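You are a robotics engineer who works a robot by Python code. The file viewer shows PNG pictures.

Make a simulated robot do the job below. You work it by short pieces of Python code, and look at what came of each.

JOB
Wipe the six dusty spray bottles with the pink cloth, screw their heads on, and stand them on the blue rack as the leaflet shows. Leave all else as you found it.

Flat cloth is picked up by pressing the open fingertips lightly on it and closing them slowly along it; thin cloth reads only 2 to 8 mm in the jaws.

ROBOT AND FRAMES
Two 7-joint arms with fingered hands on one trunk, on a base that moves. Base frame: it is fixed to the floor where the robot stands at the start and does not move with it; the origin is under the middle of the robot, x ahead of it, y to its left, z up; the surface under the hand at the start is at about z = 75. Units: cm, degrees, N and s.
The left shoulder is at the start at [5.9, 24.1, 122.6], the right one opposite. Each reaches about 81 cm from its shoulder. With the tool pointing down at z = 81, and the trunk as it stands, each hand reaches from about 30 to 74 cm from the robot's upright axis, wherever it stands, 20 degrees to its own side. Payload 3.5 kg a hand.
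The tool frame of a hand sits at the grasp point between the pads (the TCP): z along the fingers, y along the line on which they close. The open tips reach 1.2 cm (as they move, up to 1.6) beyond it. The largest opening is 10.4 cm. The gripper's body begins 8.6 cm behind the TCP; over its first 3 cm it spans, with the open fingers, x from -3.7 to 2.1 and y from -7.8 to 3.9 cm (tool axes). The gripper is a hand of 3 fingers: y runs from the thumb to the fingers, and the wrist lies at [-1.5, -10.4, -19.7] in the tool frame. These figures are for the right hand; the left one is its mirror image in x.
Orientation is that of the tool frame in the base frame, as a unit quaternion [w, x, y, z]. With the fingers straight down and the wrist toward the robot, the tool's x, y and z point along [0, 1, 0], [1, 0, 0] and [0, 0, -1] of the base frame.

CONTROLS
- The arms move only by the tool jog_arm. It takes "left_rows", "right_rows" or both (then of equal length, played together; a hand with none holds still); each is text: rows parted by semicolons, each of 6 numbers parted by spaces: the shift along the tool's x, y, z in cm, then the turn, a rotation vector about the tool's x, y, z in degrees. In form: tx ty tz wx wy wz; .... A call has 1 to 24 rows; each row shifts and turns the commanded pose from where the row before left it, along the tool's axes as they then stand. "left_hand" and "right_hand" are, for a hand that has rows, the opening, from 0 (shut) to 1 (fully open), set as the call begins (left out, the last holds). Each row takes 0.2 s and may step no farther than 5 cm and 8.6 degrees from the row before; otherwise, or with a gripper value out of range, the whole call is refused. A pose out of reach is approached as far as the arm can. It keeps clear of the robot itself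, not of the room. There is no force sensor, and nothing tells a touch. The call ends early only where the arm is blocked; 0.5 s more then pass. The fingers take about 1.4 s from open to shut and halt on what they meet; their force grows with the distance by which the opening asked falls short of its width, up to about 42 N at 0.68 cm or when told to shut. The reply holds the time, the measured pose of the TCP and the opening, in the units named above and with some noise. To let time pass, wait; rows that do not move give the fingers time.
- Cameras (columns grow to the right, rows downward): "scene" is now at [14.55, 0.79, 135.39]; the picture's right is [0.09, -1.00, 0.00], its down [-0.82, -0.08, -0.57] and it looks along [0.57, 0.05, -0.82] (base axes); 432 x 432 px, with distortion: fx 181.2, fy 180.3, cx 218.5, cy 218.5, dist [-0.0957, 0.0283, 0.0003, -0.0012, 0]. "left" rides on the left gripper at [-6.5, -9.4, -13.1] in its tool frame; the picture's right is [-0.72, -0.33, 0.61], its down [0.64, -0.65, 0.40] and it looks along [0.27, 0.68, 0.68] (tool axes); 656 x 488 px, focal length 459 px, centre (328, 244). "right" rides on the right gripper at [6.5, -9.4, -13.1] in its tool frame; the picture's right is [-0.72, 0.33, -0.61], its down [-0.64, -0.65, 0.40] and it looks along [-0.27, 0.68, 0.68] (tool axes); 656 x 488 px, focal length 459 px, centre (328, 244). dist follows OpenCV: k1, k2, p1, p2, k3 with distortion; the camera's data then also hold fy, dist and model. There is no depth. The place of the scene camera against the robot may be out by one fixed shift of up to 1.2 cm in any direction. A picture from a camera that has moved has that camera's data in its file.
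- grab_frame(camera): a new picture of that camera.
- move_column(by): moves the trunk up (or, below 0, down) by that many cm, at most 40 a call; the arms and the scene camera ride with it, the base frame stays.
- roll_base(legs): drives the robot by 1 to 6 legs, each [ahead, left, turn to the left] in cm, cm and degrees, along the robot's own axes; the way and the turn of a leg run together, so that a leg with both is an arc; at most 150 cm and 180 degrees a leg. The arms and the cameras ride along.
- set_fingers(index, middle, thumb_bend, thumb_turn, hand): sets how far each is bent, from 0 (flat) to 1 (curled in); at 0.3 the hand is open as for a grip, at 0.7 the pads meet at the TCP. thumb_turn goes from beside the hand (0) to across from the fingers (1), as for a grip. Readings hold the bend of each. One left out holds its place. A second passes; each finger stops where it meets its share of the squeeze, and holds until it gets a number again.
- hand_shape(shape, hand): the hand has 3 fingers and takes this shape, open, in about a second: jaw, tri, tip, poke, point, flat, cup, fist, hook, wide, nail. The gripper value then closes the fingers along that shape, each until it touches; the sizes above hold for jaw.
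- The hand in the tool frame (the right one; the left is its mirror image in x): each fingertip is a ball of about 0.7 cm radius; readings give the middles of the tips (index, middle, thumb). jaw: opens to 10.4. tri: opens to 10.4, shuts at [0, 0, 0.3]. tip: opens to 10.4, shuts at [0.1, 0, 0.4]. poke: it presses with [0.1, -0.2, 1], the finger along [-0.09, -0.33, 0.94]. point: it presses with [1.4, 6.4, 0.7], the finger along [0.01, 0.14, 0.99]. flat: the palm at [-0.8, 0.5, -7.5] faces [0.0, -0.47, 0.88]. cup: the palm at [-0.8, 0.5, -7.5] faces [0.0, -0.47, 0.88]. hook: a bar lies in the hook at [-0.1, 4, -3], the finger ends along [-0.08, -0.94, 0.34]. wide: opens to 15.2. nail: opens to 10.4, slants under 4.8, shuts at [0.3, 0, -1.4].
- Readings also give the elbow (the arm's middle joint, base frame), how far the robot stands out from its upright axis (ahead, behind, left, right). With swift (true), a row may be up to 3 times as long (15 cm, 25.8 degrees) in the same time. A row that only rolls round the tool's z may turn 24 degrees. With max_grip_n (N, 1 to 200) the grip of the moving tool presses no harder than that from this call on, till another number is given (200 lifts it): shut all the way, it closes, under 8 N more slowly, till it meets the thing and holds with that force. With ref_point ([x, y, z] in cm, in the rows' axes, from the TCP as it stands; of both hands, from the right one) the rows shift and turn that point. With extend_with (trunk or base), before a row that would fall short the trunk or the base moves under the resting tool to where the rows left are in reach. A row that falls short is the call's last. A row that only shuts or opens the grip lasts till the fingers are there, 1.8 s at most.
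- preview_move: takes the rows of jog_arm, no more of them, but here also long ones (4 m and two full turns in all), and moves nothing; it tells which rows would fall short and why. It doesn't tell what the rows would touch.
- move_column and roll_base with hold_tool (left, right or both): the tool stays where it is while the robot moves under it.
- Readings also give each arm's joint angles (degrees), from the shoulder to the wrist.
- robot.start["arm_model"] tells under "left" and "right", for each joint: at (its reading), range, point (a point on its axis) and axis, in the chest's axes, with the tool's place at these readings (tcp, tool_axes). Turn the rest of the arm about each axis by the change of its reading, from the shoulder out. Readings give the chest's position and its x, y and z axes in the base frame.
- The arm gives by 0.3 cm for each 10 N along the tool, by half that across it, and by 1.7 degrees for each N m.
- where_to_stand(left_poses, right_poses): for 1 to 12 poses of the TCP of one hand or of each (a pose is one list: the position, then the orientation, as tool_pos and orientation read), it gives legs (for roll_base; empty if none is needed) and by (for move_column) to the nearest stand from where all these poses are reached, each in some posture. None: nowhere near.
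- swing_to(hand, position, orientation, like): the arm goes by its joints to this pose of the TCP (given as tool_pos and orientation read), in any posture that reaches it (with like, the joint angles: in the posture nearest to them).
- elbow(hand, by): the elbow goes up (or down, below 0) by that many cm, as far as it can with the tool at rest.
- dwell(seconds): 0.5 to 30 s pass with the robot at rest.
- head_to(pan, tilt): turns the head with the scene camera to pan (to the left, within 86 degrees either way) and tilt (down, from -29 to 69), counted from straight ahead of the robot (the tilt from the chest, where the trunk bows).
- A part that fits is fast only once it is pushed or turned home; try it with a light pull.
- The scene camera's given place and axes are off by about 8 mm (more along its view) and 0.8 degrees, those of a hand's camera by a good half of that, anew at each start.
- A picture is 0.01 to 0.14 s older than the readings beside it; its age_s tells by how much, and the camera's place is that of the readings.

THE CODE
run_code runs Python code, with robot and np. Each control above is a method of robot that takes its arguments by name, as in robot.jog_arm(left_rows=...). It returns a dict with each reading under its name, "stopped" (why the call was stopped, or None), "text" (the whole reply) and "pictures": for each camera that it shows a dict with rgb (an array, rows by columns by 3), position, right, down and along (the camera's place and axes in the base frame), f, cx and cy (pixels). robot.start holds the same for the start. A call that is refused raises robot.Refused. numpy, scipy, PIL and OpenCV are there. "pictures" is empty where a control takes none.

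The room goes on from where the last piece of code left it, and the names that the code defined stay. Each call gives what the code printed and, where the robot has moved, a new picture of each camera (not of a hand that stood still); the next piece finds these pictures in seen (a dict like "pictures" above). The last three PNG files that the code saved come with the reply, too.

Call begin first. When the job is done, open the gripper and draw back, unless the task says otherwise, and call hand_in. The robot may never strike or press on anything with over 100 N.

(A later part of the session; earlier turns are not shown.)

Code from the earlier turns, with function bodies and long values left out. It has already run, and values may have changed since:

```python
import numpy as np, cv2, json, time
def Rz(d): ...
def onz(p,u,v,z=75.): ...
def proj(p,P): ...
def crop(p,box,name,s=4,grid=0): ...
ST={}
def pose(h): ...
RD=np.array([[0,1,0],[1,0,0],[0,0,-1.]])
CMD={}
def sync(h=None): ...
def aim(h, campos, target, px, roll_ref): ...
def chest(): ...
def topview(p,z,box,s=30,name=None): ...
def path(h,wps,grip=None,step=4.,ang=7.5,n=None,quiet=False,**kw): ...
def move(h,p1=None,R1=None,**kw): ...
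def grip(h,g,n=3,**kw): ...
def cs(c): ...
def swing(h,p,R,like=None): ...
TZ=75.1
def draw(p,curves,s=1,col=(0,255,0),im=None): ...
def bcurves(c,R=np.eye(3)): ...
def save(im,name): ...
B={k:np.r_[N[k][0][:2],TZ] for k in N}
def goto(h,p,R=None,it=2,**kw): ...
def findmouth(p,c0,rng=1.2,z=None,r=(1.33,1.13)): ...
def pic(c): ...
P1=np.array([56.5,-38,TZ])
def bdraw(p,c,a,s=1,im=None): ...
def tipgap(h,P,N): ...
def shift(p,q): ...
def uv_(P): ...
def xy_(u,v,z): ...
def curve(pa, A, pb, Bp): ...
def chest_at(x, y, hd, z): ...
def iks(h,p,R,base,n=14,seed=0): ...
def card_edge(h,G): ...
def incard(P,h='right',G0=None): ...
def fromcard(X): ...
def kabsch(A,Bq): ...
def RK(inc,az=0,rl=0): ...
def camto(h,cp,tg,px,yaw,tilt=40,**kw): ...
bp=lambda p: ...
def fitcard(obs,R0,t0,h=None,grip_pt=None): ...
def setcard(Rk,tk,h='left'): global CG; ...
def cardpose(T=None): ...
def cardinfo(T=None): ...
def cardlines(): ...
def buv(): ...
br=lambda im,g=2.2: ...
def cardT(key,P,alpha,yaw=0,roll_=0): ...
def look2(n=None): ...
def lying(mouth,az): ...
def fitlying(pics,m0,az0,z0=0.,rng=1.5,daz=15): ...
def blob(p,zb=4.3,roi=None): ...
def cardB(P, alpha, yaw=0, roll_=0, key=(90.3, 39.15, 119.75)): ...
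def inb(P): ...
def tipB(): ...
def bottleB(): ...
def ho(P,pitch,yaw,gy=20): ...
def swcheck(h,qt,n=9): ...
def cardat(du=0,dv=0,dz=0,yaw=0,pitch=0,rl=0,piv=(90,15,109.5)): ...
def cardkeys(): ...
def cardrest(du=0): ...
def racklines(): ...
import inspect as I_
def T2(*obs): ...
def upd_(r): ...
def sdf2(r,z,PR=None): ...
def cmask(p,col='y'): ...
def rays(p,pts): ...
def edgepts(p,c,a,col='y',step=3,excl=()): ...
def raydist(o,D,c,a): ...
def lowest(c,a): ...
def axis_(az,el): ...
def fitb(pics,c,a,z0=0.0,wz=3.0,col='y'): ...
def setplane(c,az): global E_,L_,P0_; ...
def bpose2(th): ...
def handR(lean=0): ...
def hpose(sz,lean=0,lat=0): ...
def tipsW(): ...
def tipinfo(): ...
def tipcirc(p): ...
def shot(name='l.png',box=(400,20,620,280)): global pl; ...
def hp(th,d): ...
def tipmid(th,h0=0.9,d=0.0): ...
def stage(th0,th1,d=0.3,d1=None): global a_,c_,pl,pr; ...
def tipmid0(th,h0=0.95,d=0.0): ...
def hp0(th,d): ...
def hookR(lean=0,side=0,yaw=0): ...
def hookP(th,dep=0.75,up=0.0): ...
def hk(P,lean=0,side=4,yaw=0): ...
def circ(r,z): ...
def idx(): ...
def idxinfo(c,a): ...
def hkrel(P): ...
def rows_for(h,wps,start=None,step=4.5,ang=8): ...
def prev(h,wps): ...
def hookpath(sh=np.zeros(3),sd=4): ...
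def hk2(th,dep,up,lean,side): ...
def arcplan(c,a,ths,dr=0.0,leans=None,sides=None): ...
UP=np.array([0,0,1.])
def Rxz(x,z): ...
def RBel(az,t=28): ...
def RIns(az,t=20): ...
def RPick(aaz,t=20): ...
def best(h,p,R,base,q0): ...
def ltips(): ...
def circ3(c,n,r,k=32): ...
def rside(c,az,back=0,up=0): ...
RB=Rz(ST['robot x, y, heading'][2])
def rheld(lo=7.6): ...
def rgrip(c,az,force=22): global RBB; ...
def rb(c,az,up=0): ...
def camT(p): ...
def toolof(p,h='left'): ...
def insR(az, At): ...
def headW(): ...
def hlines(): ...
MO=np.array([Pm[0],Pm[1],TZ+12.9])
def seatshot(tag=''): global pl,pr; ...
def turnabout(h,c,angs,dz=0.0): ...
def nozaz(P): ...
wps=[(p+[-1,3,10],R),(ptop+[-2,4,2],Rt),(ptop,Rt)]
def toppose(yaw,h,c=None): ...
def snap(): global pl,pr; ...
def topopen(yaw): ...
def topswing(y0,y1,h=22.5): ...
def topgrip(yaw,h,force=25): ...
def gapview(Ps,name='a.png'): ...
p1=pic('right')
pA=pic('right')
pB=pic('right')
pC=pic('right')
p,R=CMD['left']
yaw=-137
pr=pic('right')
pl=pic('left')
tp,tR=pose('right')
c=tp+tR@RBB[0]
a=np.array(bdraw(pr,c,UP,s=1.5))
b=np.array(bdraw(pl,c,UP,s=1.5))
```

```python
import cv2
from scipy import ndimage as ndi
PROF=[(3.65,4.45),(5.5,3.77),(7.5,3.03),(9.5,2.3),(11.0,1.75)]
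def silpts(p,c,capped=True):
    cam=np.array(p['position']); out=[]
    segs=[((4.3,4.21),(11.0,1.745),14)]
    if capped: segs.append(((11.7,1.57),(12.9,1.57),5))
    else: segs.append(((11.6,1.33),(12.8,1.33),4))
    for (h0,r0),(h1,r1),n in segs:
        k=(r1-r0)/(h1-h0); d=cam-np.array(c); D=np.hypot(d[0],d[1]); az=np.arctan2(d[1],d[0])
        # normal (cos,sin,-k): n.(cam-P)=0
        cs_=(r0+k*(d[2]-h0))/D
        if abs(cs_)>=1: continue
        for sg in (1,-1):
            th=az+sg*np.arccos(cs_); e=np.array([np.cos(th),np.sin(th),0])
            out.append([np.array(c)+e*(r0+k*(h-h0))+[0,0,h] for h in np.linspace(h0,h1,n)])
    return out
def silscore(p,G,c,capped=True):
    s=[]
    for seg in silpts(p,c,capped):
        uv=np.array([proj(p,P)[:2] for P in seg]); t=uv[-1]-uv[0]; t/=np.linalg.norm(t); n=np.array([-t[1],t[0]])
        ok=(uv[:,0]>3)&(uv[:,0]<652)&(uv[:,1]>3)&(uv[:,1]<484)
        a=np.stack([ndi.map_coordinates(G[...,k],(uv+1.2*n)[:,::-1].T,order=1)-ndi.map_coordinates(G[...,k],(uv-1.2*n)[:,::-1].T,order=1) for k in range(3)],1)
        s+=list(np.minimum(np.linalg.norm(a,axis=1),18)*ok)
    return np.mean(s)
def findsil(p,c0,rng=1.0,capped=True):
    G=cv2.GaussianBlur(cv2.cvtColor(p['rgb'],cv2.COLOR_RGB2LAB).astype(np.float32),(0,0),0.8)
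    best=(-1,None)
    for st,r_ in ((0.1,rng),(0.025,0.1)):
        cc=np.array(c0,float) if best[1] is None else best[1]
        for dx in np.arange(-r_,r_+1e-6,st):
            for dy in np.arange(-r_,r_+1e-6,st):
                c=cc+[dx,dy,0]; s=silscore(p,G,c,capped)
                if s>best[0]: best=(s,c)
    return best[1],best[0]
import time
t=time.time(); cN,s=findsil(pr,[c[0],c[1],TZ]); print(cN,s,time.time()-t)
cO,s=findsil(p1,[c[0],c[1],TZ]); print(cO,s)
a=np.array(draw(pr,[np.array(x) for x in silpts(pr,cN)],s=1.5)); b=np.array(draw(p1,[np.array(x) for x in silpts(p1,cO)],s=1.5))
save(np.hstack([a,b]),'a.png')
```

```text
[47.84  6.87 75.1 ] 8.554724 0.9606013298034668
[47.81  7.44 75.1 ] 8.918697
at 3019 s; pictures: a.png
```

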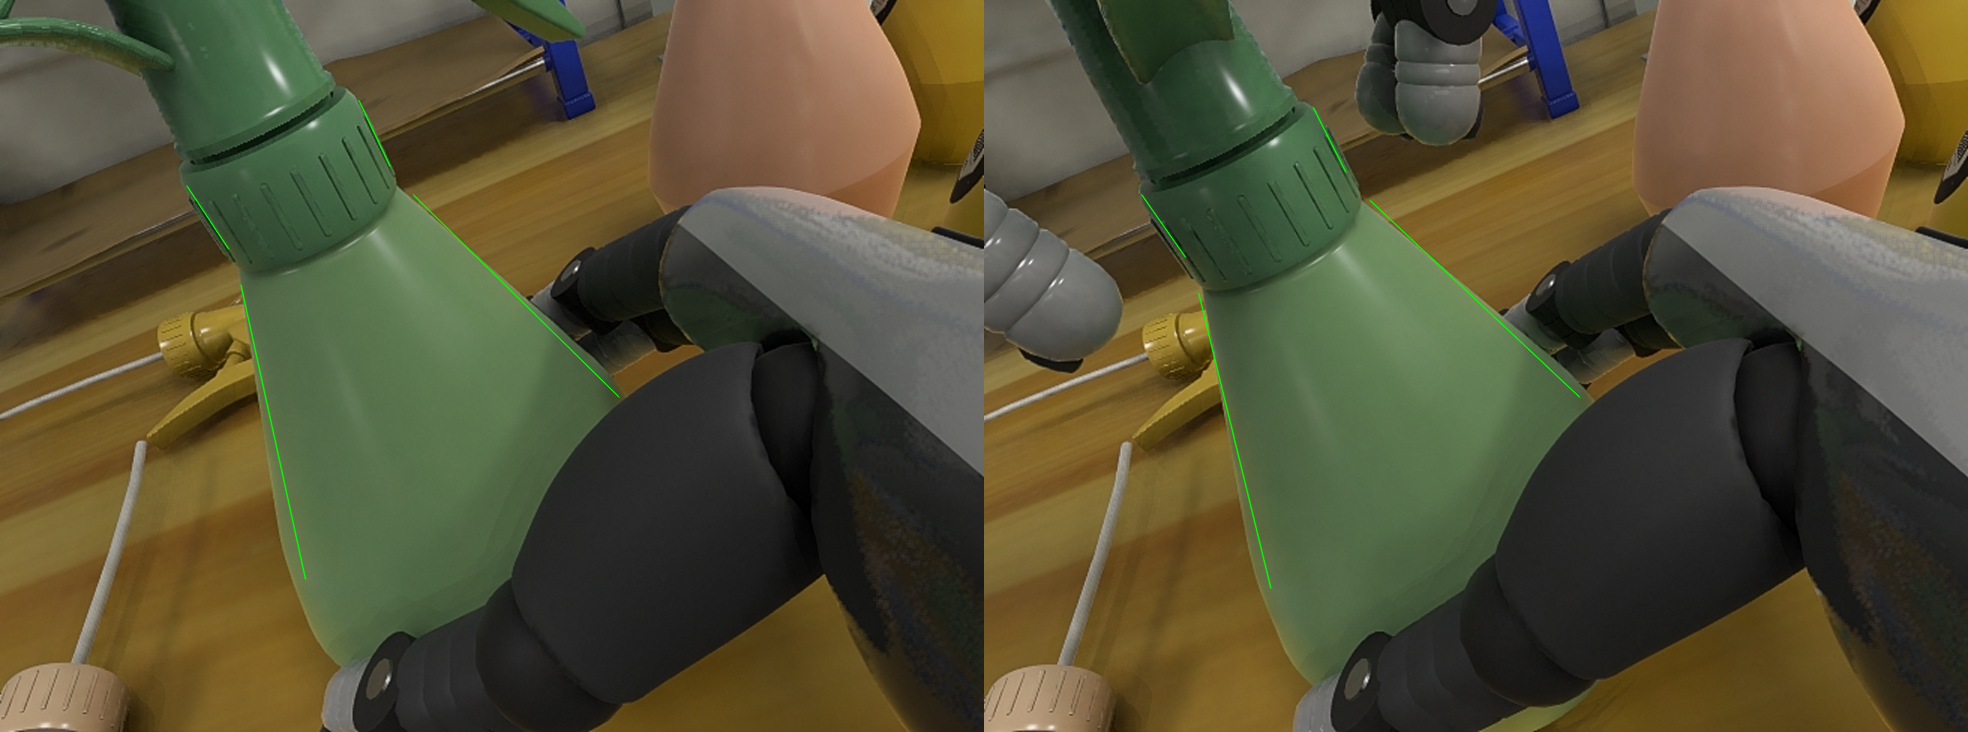

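```python
RBB=(RBB[0]+tR.T@np.array([0.03,-0.57,0]),RBB[1])
ps=pic('scene')
for nm,(u,v) in dict(fr=(431,283),br=(372,183),fl=(68,283),cl0=(362,250),cl1=(392,245),cl2=(385,260),lf0=(262,210),lf1=(352,209)).items():
    print(nm,uv_(onz(ps,u,v,TZ)))
for k in B: print(k,B[k], uv_(B[k][0] if isinstance(B[k],tuple) else B[k]))
crop(ps,(220,150,432,300),'a.png',6,20)
print(ST['stands out'],ST['trunk travel left (down, up)'],ST['chest position'])
```

```text
fr [ 35.81 -73.18  75.1 ]
br [ 87.69 -80.76  75.1 ]
fl [36.36 50.39 75.1 ]
cl0 [ 48.73 -54.78  75.1 ]
cl1 [ 50.69 -68.59  75.1 ]
cl2 [ 44.42 -61.86  75.1 ]
lf0 [ 68.63 -18.87  75.1 ]
lf1 [ 69.44 -60.45  75.1 ]
g2 [ 65.26 -26.92  75.1 ] [ 61.31 -34.99  75.1 ]
y2 [ 64.44 -14.42  75.1 ] [ 62.09 -22.49  75.1 ]
g1 [ 56.5 -38.   75.1] [ 51.21 -44.87  75.1 ]
p [61.18 -4.9  75.1 ] [ 60.06 -12.63  75.1 ]
y1 [ 50.   -10.06  75.1 ] [ 48.32 -16.33  75.1 ]
y3 [ 51.32 -23.74  75.1 ] [ 47.89 -30.07  75.1 ]
[60.6, 24.0, 34.0, 33.1] [-30.0, 45.4] [7.05, 0.67, 120.74]
at 3019 s; pictures: a.png
```

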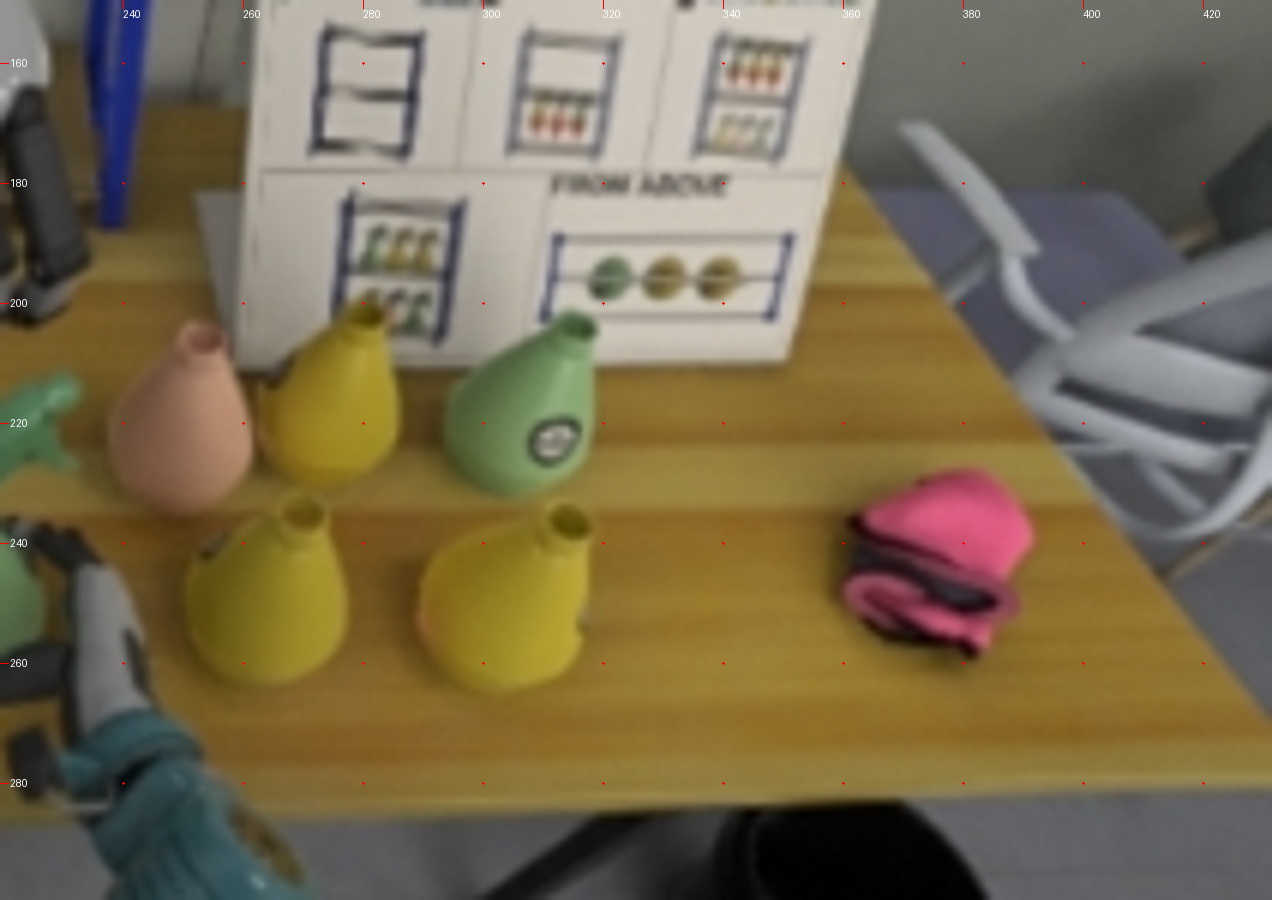

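```python
def lookpose(t,hgt=27,off=(-3,3)):
    t=np.array([t[0],t[1],76.6]); return aim('left',t+[off[0],off[1],hgt],t,(480,230),RB@RD)
p,R=lookpose([65,21]); print(p,R)
b=bp() if callable(bp) else bp; print(b)
print(iks('left',p,R,None)[:4] if True else '')
P1=xy_(61,-48,TZ)
c=pose('right')[0]+pose('right')[1]@RBB[0]; c[2]=TZ
wps=[rb(c,68,16),rb(xy_(53,-22,TZ),48,16),rb(P1,32,16),rb(P1,32,0)]
print(prev('right',wps))
```

```text
[63.57 28.53 86.89] [[-0.08  0.88 -0.47]
 [ 0.99  0.01 -0.15]
 [-0.13 -0.48 -0.87]]
Traceback (most recent call last):
  File "code355", line 4, in <module>
    b=bp() if callable(bp) else bp; print(b)
      ~~^^
TypeError: <lambda>() missing 1 required positional argument: 'p'
at 3019 s; pictures: none, as the robot has not moved
```

```python
print(chest())
p,R=lookpose([65,21]); 
sol=iks('left',p+[-8,6,14],R,chest()); 
for s in sol[:6]: print(s)
P1=xy_(61,-48,TZ)
c=pose('right')[0]+pose('right')[1]@RBB[0]; c[2]=TZ
wps=[rb(c,68,16),rb(xy_(53,-22,TZ),48,16),rb(P1,32,16),rb(P1,32,0)]
print(prev('right',wps))
```

```text
(array([  7.05,   0.67, 120.74]), array([[ 0.98, -0.13,  0.13],
       [ 0.12,  0.99,  0.02],
       [-0.13,  0.  ,  0.99]]))
(32.4, array([ 99.,  41., -88.,  67.,  93., -83.,  24.]), array([ 28.3,  45.3, 121.3]))
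(22.8, array([ 88.,  39., -67.,  67.,  80., -92.,  24.]), array([ 28.7,  44.6, 117.4]))
(16.3, array([  98.,   41.,  -87.,   67.,  -87.,   83., -156.]), array([ 28.3,  45.3, 121.1]))
(16.2, array([  99.,   41.,  -88.,   67.,  -87.,   83., -156.]), array([ 28.3,  45.3, 121.3]))
(8.1, array([  74.,   29.,  -35.,   67.,   55., -107.,   17.]), array([ 29.9,  41.3, 111.9]))
(2.8, array([-61., 144.,  53.,  67., 121., -66.,  19.]), array([ 28.5,  43.5, 128.3]))
every row is in reach
right fingertips at the last pose, as now bent (base frame): [[70.1, -43.2, 79.4], [69.3, -43.5, 77.8], [64.6, -35.1, 78.8]]
at 3019 s; pictures: scene
```

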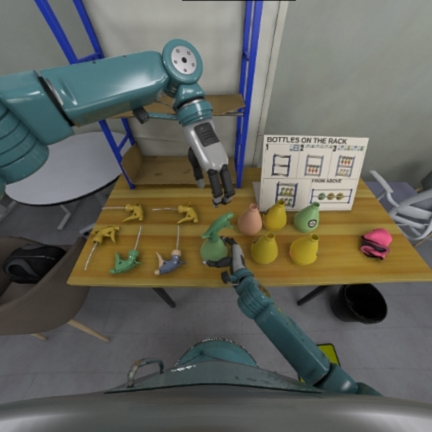

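```python
print(swcheck('left',[88,39,-67,67,80,-92,24]))
swing('left',p+[-8,6,14],R,like=[88,39,-67,67,80,-92,24])
sync('right')
move('right',*rb(c,68,2),step=1.0,quiet=True); rheld()
print(ST['right_finger_gap'])
path('right',[rb(c,68,16),rb(xy_(53,-22,TZ),48,16),rb(P1,32,16)],step=3,quiet=True); rheld()
print(ST['right_finger_gap'],ST['right_joint angles'])
```

```text
0.0 [ 45.   1. 106.] | 0.12 [ 47.   4. 106.] | 0.25 [ 49.   7. 105.] | 0.38 [ 51.  10. 104.] | 0.5 [ 52.  14. 104.] | 0.62 [ 53.  17. 103.] | 0.75 [ 55.  20. 102.] | 0.88 [ 56.  24. 102.] | 1.0 [ 57.  27. 101.] | 
None
left swung to [ 55.46  34.47 101.01] (array([-0.11, -0.06,  0.12]), np.float64(0.08558905128885441)) [88.9, 39.2, -68.8, 67.0, 81.2, -91.3, 23.9]
7.99
7.98 [9.1, 49.3, -0.3, 100.3, 12.1, -38.2, 112.8]
at 3030 s; pictures: scene, right, left
```

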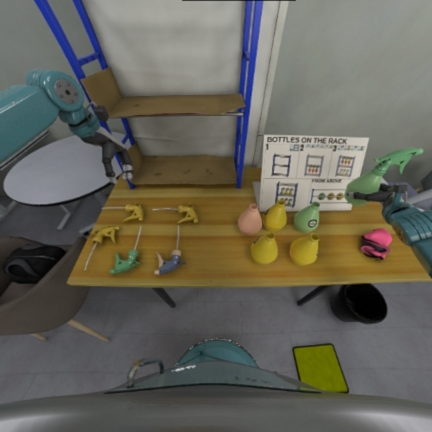

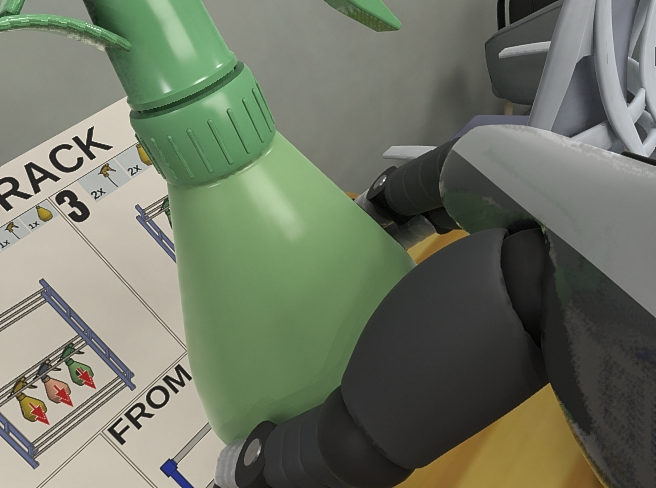

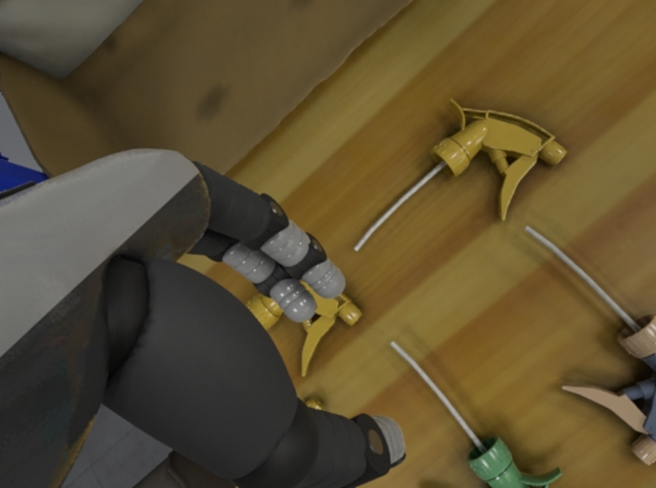

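```python
def rput(c,az,back=11):
    move('right',*rb(c,az,2.0),step=2.5,quiet=True); sync('right'); rheld()
    goto('right',*rb(c,az,0.6),it=1,step=0.8)
    p,R=CMD['right']; move('right',p-[0,0,0.75],R,step=0.25,quiet=True)
    tp,tR=pose('right'); cc=tp+tR@RBB[0]; print('put at',cc,uv_(cc))
    grip('right',1.0,n=5); sync('right')
    return cc
def rback(back=11,up=0):
    p,R=CMD['right']; move('right',p-R[:,2]*back+[0,0,up],R,step=2.0,quiet=True)
cc=rput(P1,32)
B['g1']=np.array([cc[0],cc[1],TZ])
pr=pic('right')
rback(10)
pr2=pic('right')
print(findsil(pr,B['g1']),findsil(pr2,B['g1']))
```

```text
right goto [ 66.93 -39.57  79.52] err [ 0.02 -0.1   0.02] 0.4 q [12.5, 32.9, -2.8, 72.0, -2.0, -13.6, 110.2]
put at [ 66.62 -40.    75.21] [ 60.99 -48.14  75.21]
right gap 10.02 tips [[0.61, 5.9, 0.17], [-1.15, 5.85, 0.37], [0.0, -6.1, 0.12]] bend [0.31, 0.3, 0.3, 0.97]
(array([ 66.77, -39.75,  75.1 ]), np.float32(9.693886)) (array([ 67.59, -39.6 ,  75.1 ]), np.float32(14.411917))
at 3040 s; pictures: scene, right
```

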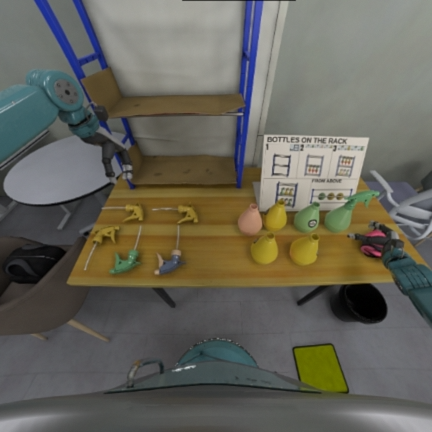

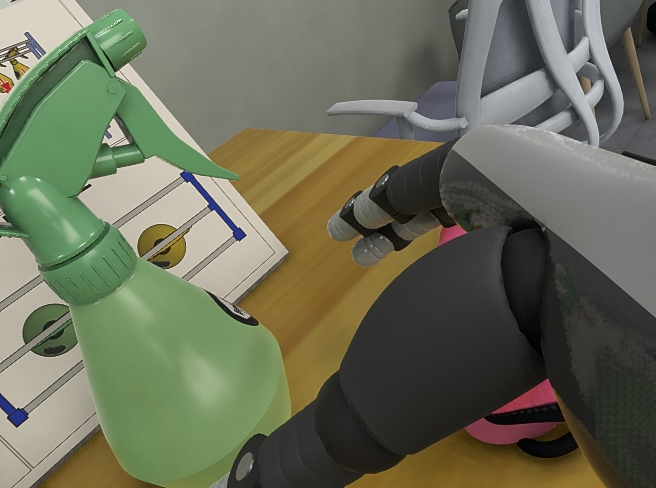

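```python
p,R=CMD['right']; move('right',p+[-3,0,12],R,step=3,quiet=True)
p,R=lookpose([64,23],off=(-5,3))
move('left',p,R,step=3,quiet=True); sync('left')
pl=pic('left')
topview(pl,76.6,(52,74,10,42),s=35,name='a.png')
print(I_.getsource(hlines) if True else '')
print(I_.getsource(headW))
```

```text
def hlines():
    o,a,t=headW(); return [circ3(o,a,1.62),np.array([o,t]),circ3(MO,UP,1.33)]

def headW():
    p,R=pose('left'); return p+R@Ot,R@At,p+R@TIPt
at 3043 s; pictures: scene, right, left, a.png
```

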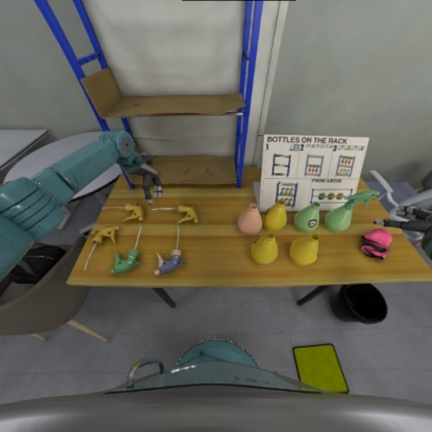

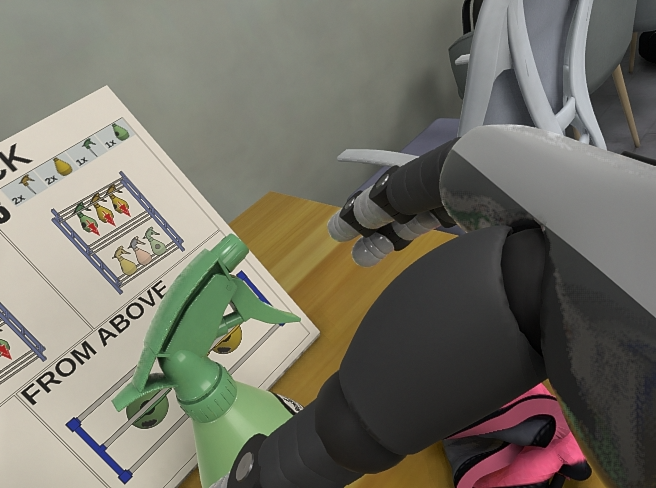

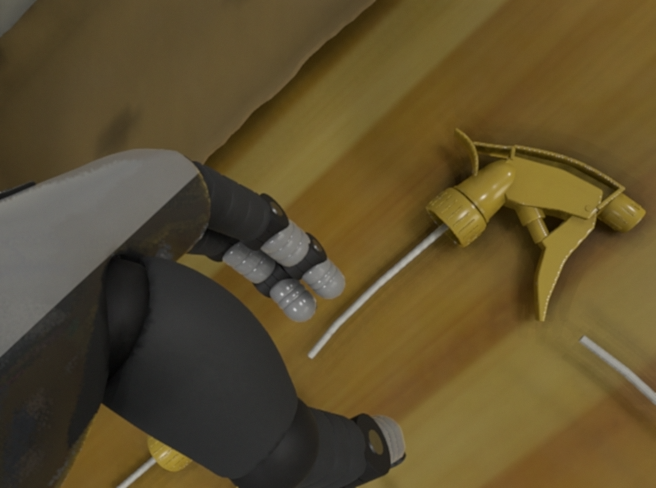

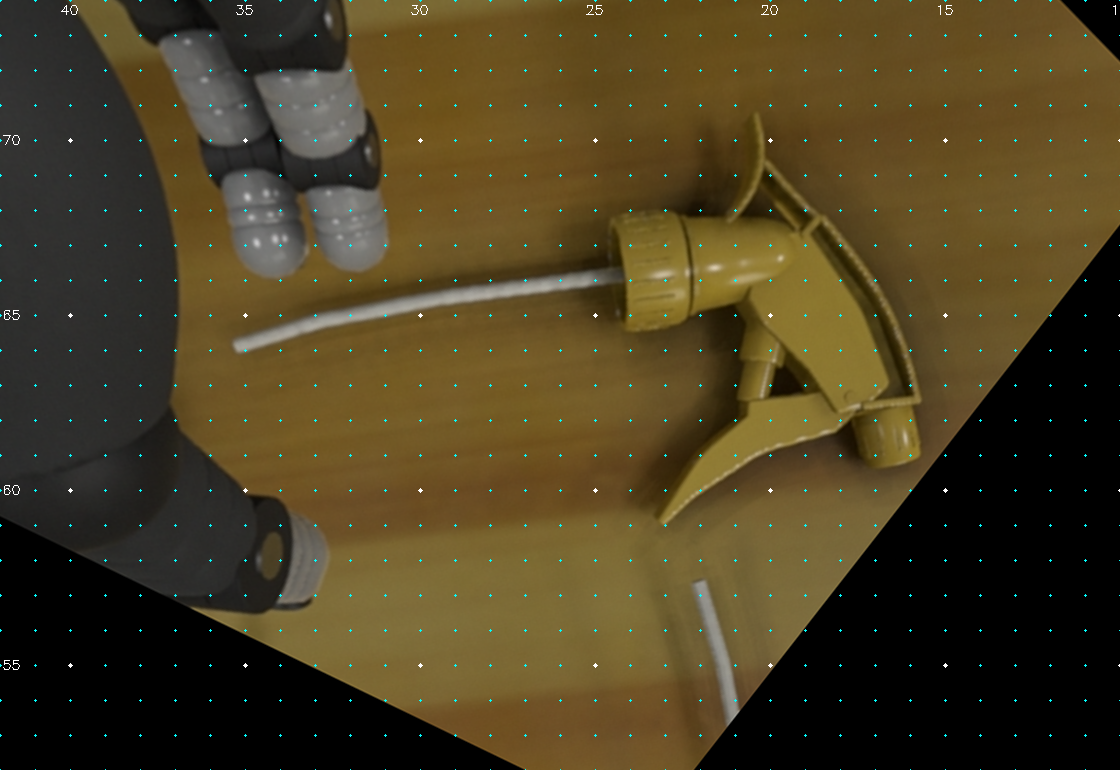

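```python
O=np.array([66.14,24.37,76.7]); aaz=-83
def pickpose(O,aaz,up=0,flip=False):
    a=axis_(aaz,0); R=RPick(aaz)
    if flip: R=R@Rz(180)
    return np.array([O[0],O[1],TZ+1.8+up])+0.62*a,R
for flip in (False,True):
  for (u,v,z) in [(2.3,0,120.5),(7,0,110),(10,0,110),(12,0,110),(12,0,120),(15,0,120),(10,0,102)]:
    x,y,_=xy_(u,v,0)
    s=iks('left',*pickpose(O,aaz,0,flip),chest_at(x,y,7.3,z))
    print(flip,u,v,z,[(a[0],a[1].astype(int).tolist()) for a in s[:2]])
print(chest_at(2.26,0.19,7.3,120.5), chest_at(2.26,0.19,7.3,105))
```

```text
False 2.3 0 120.5 []
False 7 0 110 []
False 10 0 110 []
False 12 0 110 []
False 12 0 120 []
False 15 0 120 []
False 10 0 102 []
True 2.3 0 120.5 [(27.4, [69, 4, -84, 40, 25, -57, 51]), (25.8, [79, 3, -114, 40, -132, 51, -118])]
True 7 0 110 [(28.9, [102, 21, -114, 90, -135, 74, -102]), (28.2, [81, 24, -84, 90, 28, -87, 61])]
True 10 0 110 [(27.5, [103, 23, -115, 98, -137, 78, -97]), (22.4, [76, 26, -80, 98, 24, -93, 61])]
True 12 0 110 [(26.7, [103, 24, -116, 103, -137, 80, -94]), (18.7, [37, 0, -27, 103, -21, -96, 13])]
True 12 0 120 [(36.3, [60, 21, -80, 81, 14, -79, 61]), (34.6, [46, 15, -57, 81, -1, -80, 44])]
True 15 0 120 [(31.4, [55, 23, -76, 89, 9, -84, 60]), (30.8, [40, 16, -54, 89, -5, -84, 43])]
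True 10 0 102 [(29.8, [119, 27, -112, 110, -127, 85, -97]), (7.7, [47, -9, -21, 110, -28, -107, 0])]
(array([  7.12,   0.81, 120.5 ]), array([[ 0.98, -0.13,  0.13],
       [ 0.13,  0.99,  0.02],
       [-0.13,  0.  ,  0.99]])) (array([ 12.63,   1.52, 105.  ]), array([[ 0.95, -0.13,  0.29],
       [ 0.12,  0.99,  0.04],
       [-0.29,  0.  ,  0.96]]))
at 3043 s; pictures: none, as the robot has not moved
```

```python
p,R=pickpose(O,aaz,9,True)
print(prev('left',[(p,R),pickpose(O,aaz,0,True)]))
print(ST['left_joint angles'])
```

```text
every row is in reach
left fingertips at the last pose, as now bent (base frame): [[69.5, 23.8, 76.4], [69.3, 25.4, 77.0], [62.8, 23.5, 76.7]]
[79.0, 21.0, -69.8, 39.3, 73.6, -71.4, 13.0]
at 3043 s; pictures: scene
```

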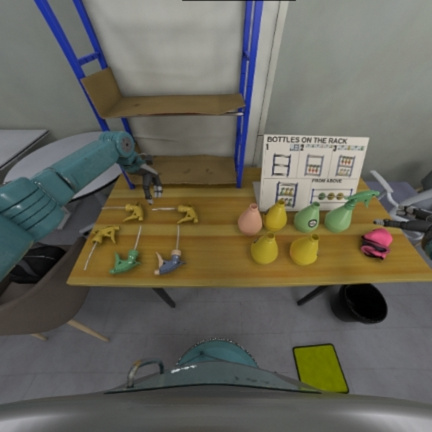

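```python
def pickpose(O,aaz,up=0,flip=True):
    a=axis_(aaz,0); R=RPick(aaz)
    if flip: return np.array([O[0],O[1],TZ+1.9+up])+1.2*a,R@Rz(180)
    return np.array([O[0],O[1],TZ+1.8+up])+0.62*a,R
grip('left',0.5,n=1)
move('left',*pickpose(O,aaz,9),step=3,quiet=True); sync('left')
goto('left',*pickpose(O,aaz,3.5),it=1,step=2)
pl=pic('left')
a=axis_(aaz,0); f=np.cross(a,UP)
print(f)
cur=[circ3(O,a,1.57),circ3(O+1.65*a,a,1.57),np.array([O,O-11.3*a+0.9*f])]
save(np.array(draw(pl,cur,s=2)),'a.png')
```

```text
left gap 5.12 tips [[-0.62, 3.25, 0.37], [1.08, 3.3, 0.44], [0.0, -3.42, 0.32]] bend [0.5, 0.5, 0.5, 1.0]
left goto [66.25 23.11 80.52] err [-0.04 -0.07  0.02] 0.3 q [74.2, 7.9, -89.7, 48.3, 31.0, -62.1, 53.0]
[-0.99 -0.12  0.  ]
at 3048 s; pictures: scene, left, a.png
```

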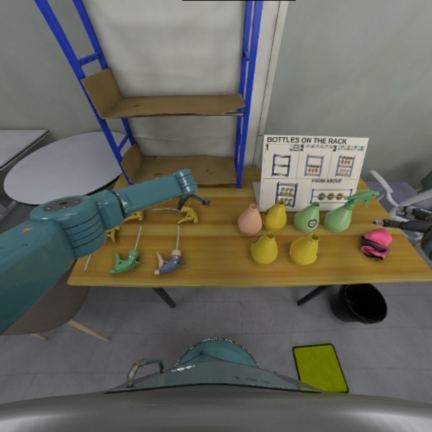

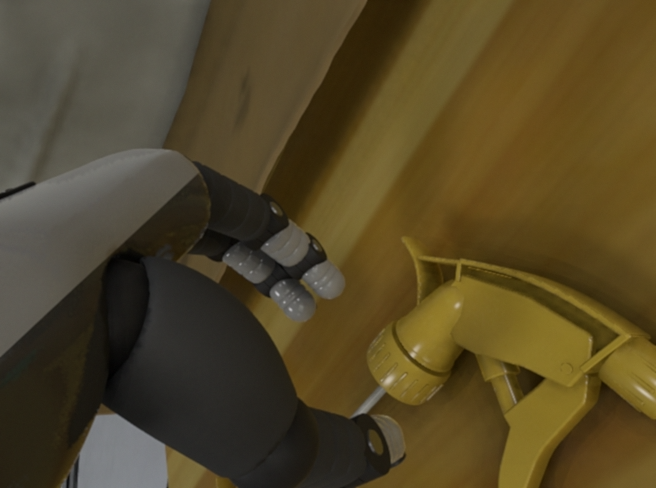

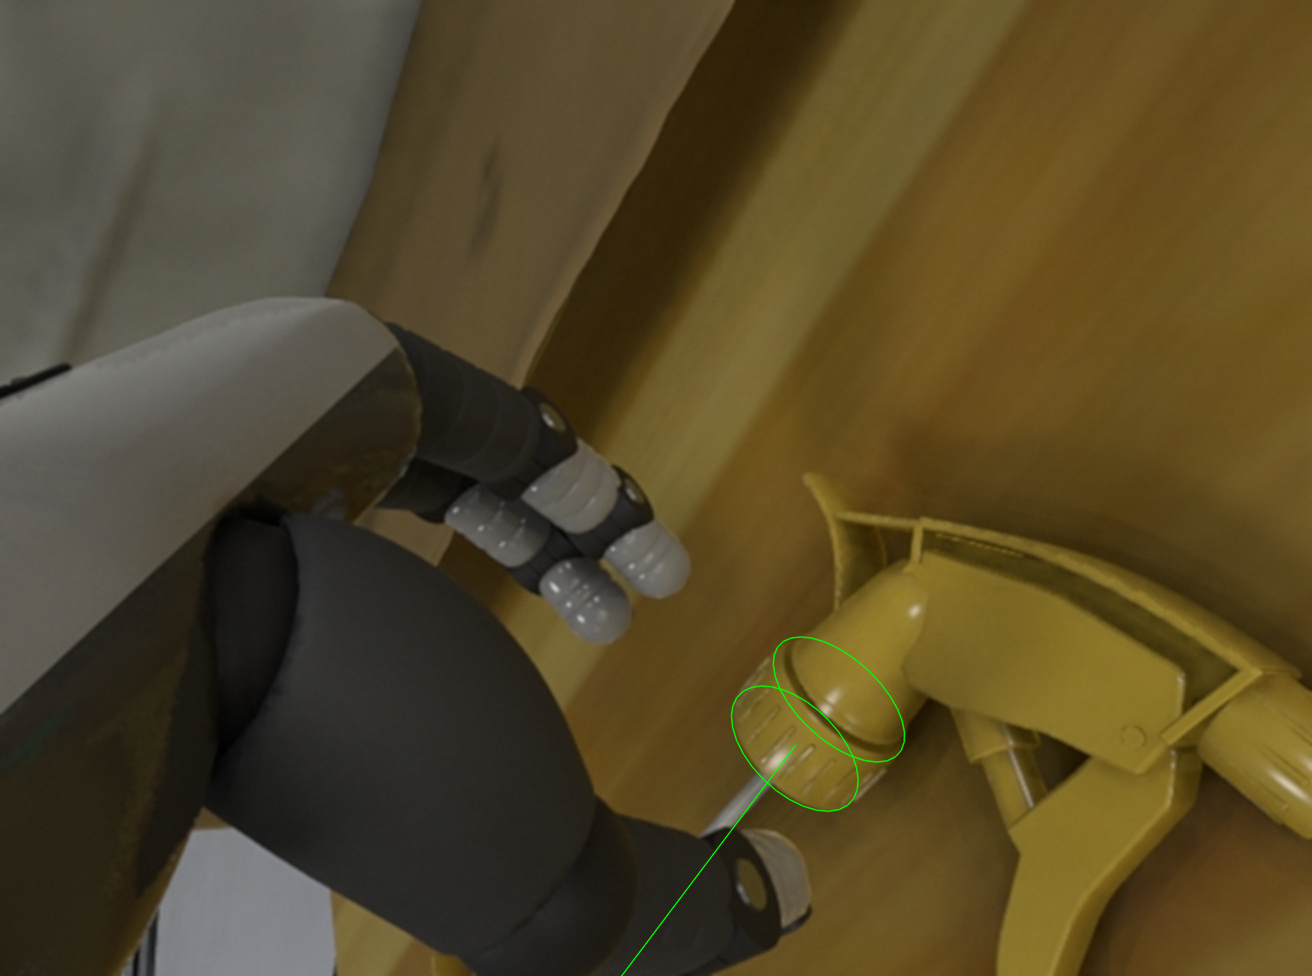

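```python
goto('left',*pickpose(O,aaz,0),it=1,step=1.2)
grip('left',0.0,n=5,max_grip_n=15)
pl=pic('left'); tp,tR=pose('left')
save(np.array(draw(pl,cur,s=2)),'a.png')
```

```text
left goto [66.46 23.01 77.05] err [ 0.17 -0.17  0.05] 0.4 q [70.9, 3.6, -89.6, 38.2, 29.2, -55.4, 52.8]
left gap 2.35 tips [[-0.55, 1.7, 0.54], [1.15, 1.75, 0.38], [0.01, -2.37, 0.29]] bend [0.62, 0.62, 0.58, 1.0]
at 3053 s; pictures: scene, left, a.png
```

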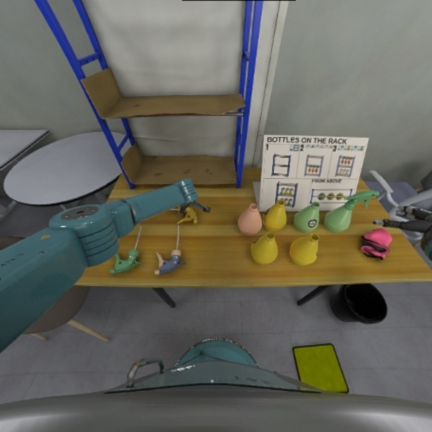

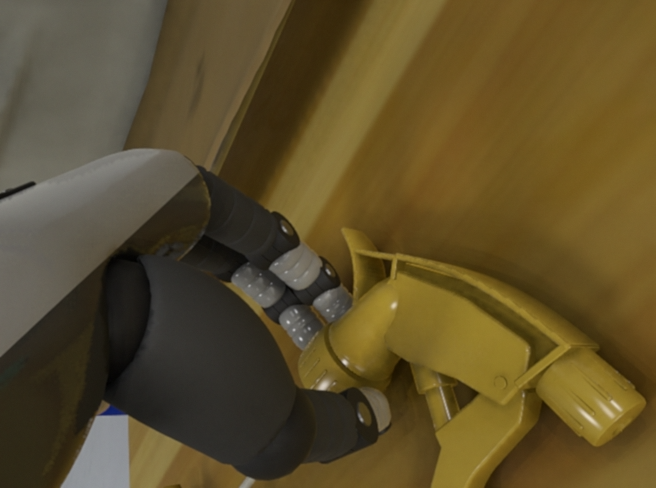

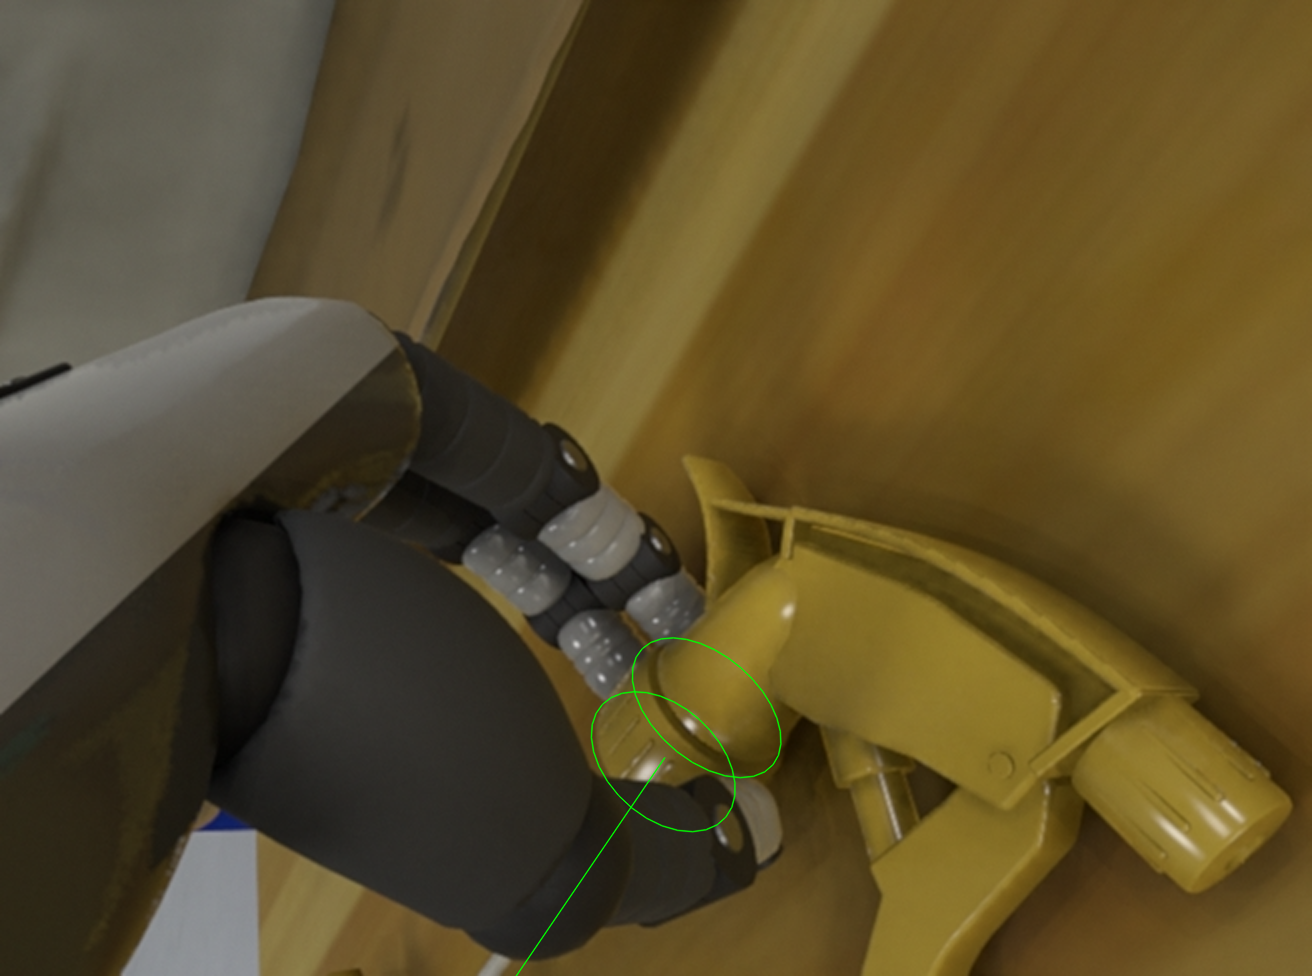

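```python
Ot=tR.T@(O-tp); At=tR.T@a; TIPt=tR.T@(np.array([64.09,35.2,76.6])-tp); Ft=tR.T@f
print(Ot,At,TIPt,Ft)
pk=pl
sync('left'); p,R=CMD['left']
move('left',p+[0,0,3],R,step=1.0,quiet=True)
move('left',p+[-4,2,17],R,step=2.5,quiet=True)
pl=pic('left'); print(ST['left_finger_gap'])
save(np.hstack([pk['rgb'],pl['rgb'],(pk['rgb']//2+pl['rgb']//2)]),'a.png')
```

```text
[ 1.2  -0.16  0.83] [-0.94  0.   -0.34] [11.53 -0.88  4.61] [ 0. -1. -0.]
2.41
at 3056 s; pictures: scene, left, a.png
```

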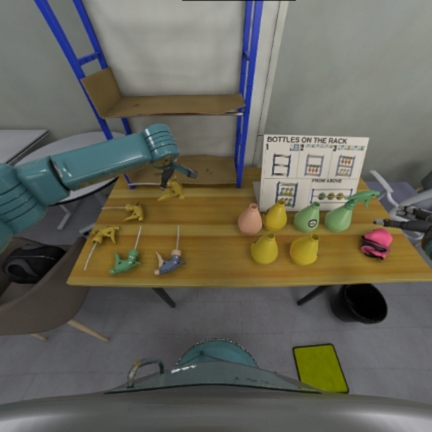

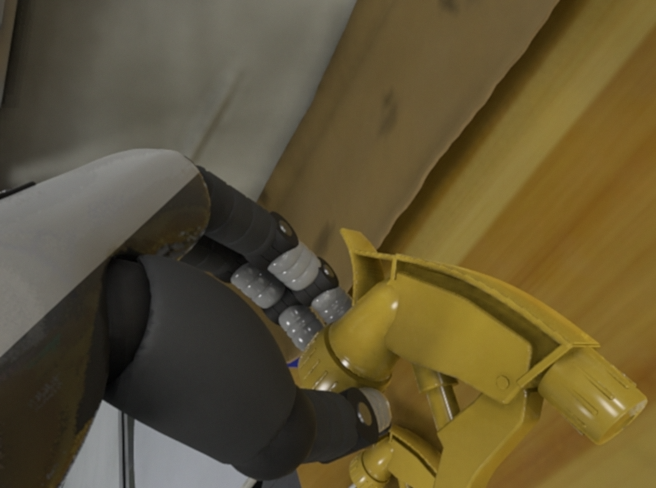

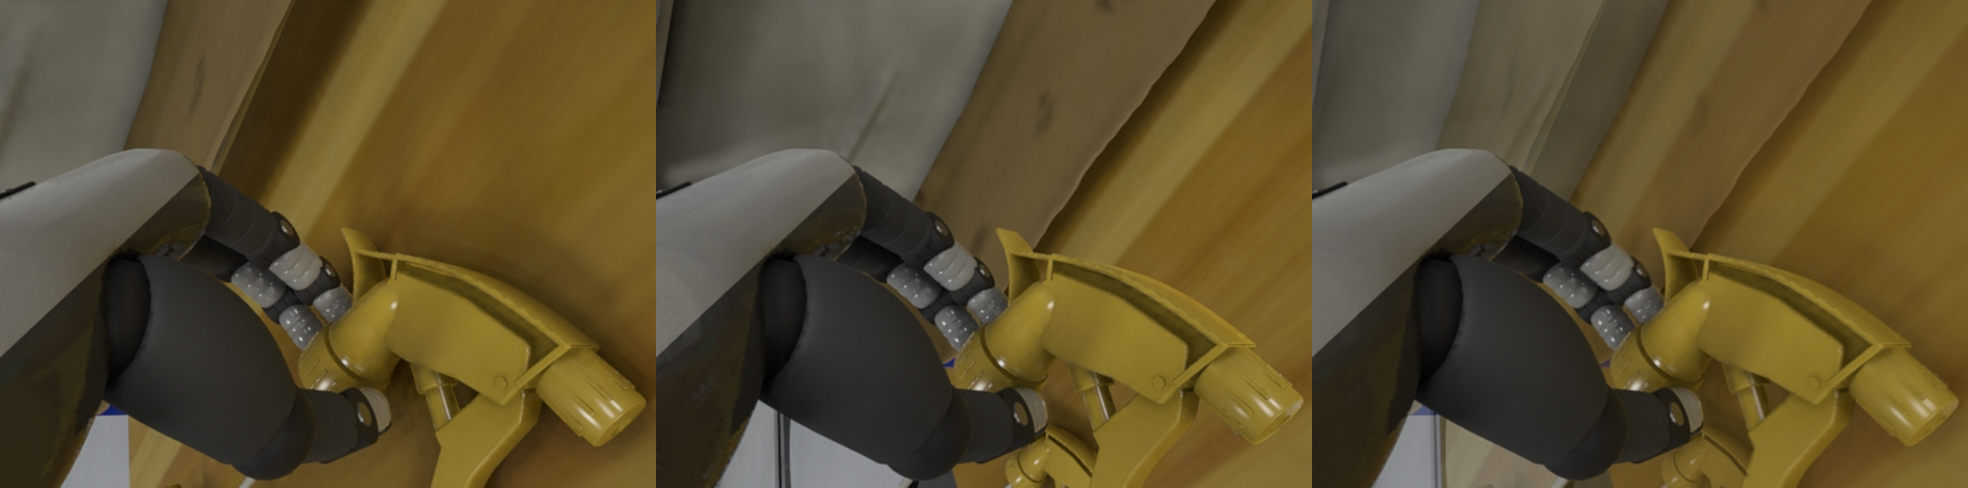

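```python
RI=insR(-65,At)
WS=xy_(48,1,TZ)
wps=[(np.array([54,27,102.]),RI)]
print(prev('left',wps+[(WS+[0,0,27],RI),(WS+[0,0,13],RI)]))
move('left',*wps[0],step=3,ang=6,quiet=True); print(ST['left_joint angles'],ST['left_finger_gap'])
c=B['y1']
print(prev('right',[rside(c,22,11,12),rside(c,22,10,0),rside(c,22,0,0),rside(c,22,0,16),rside(WS,68,0,16),rside(WS,68,0,0)]))
print(pose('right')[0])
```

```text
every row is in reach
left fingertips at the last pose, as now bent (base frame): [[49.3, 7.4, 88.5], [49.0, 7.8, 87.0], [45.4, 5.9, 88.1]]
[40.5, 66.7, -47.7, 114.1, 41.1, -14.4, 105.3] 2.32
right hand would fall short: row 1, 2 (row 1: joint 4 at its end (1 is at the shoulder); short by 17.0 cm and 5.0 degrees; another posture of the arm reaches the last pose; with extend_with the robot looks for a place from which the rows are in reach)
right fingertips at the last pose, as now bent (base frame): [[53.1, 5.2, 79.3
[ 56.49 -44.1   95.43]
at 3060 s; pictures: scene, left
```

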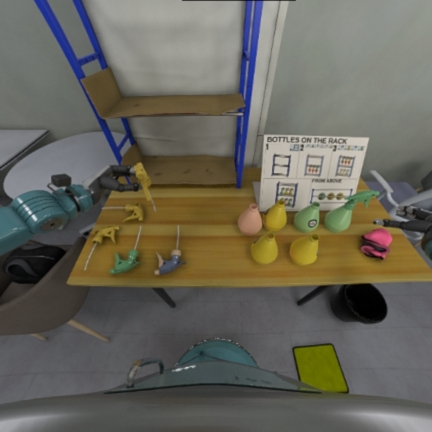

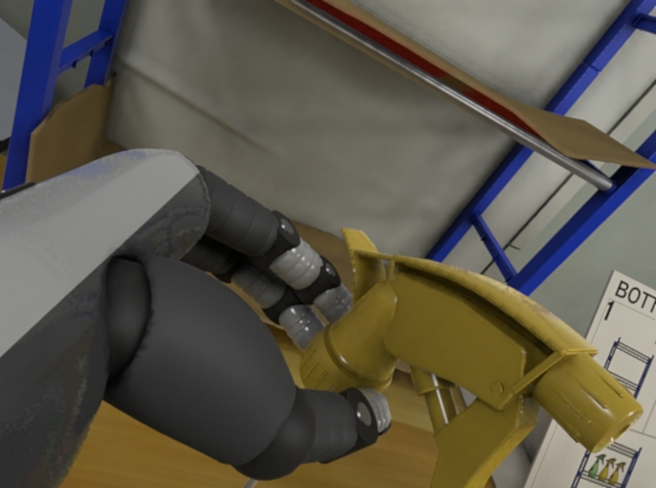

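```python
R22=RBel(22)
wps=[(xy_(44,-48,90),R22),(xy_(39,-42,85),R22),(xy_(39,-22,84),R22),rside(c,22,9,0)]
print(rside(c,22,9,0)[0],uv_(rside(c,22,9,0)[0]))
print(prev('right',wps+[rside(c,22,0,0),rside(c,22,0,2),rside(xy_(48,-8,TZ),45,0,2),rside(WS,68,0,2),rside(WS,68,0,0)]))
path('right',wps,step=3,quiet=True); sync('right')
pr=pic('right'); cm,s=findmouth(pr,c); print(cm,s,c)
save(np.array(bdraw(pr,np.array([cm[0],cm[1],TZ]),UP,s=1.5)),'a.png')
```

```text
[ 42.59 -13.05  83.1 ] [ 40.59 -18.36  83.1 ]
every row is in reach
right fingertips at the last pose, as now bent (base frame): [[53.1, 5.1, 79.3], [52.9, 4.6, 77.7], [41.9, 9.2, 78.8]]
[ 49.94 -10.06  75.1 ] 15.923392261282284 [ 50.   -10.06  75.1 ]
at 3064 s; pictures: scene, right, a.png
```

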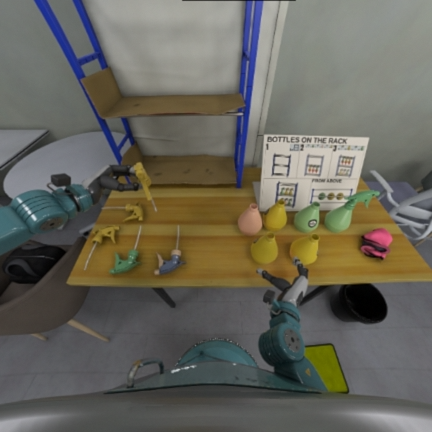

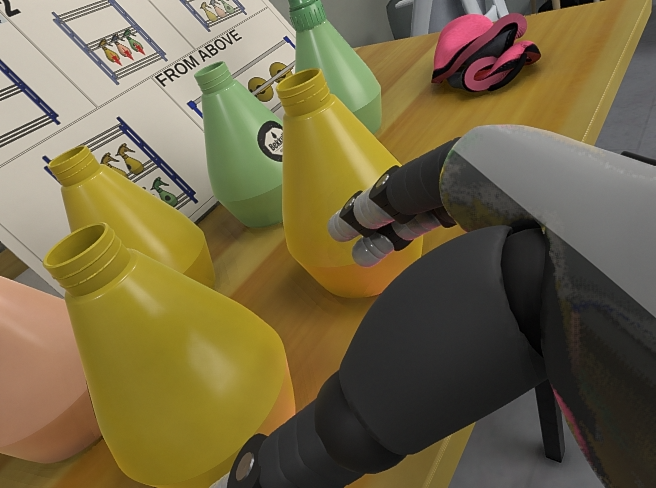

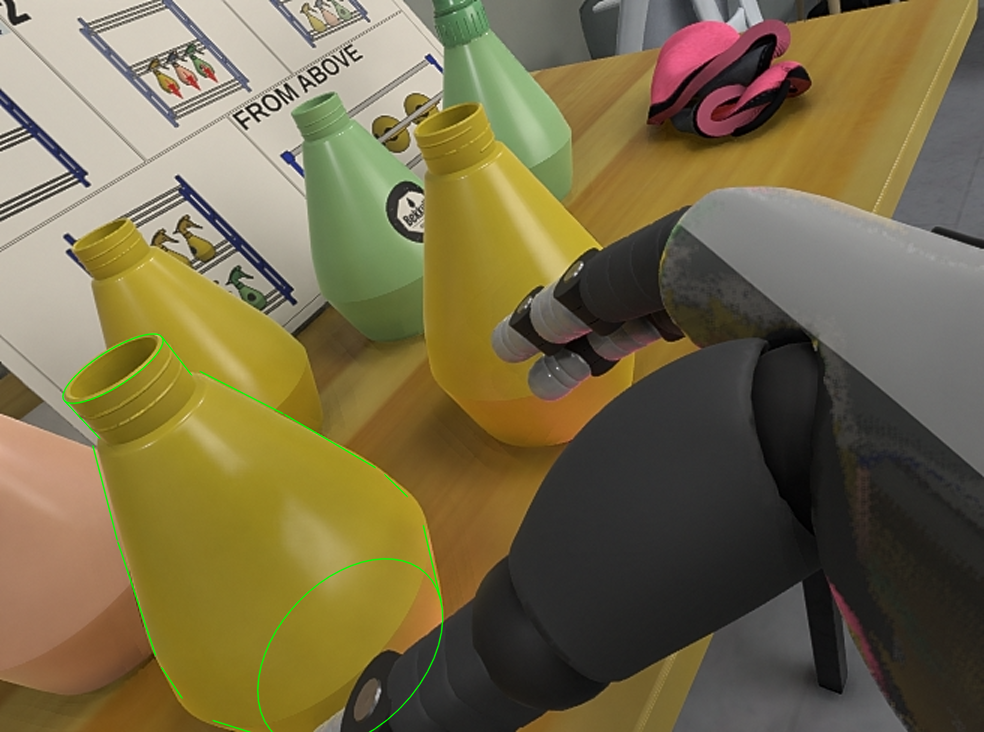

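```python
c=np.array([cm[0],cm[1],TZ]); rgrip(c,22)
path('right',[rb(c,22,2),rb(xy_(47.5,-8,TZ),45,2),rb(WS,68,2)],step=2,quiet=True); sync('right'); rheld()
goto('right',*rb(WS,68,0.6),it=1,step=0.8)
p,R=CMD['right']; move('right',p-[0,0,0.7],R,step=0.25,quiet=True)
tp,tR=pose('right'); c=tp+tR@RBB[0]; print(c,ST['right_finger_gap'])
pr=pic('right'); cm,s=findmouth(pr,[c[0],c[1],TZ]); print(cm,s)
save(np.array(bdraw(pr,np.array([cm[0],cm[1],TZ]),UP,s=1.5)),'a.png')
```

```text
right goto [ 49.82 -10.19  78.86] err [-0.08 -0.11 -0.01] 0.4 q [-6.2, 5.4, -31.5, 103.0, -67.4, -59.9, 150.3]
right gap 8.84 tips [[0.69, 4.79, 0.49], [-0.99, 4.66, 0.38], [0.09, -5.02, 0.44]] bend [0.38, 0.39, 0.34, 0.98]
right goto [47.59  6.93 79.29] err [ 0.11 -0.   -0.19] 0.2 q [7.8, 15.8, -47.9, 100.1, -40.7, -34.3, 129.6]
[47.66  7.04 75.18] 8.83
[47.82  7.28 75.1 ] 15.924695082744497
at 3076 s; pictures: scene, right, a.png
```

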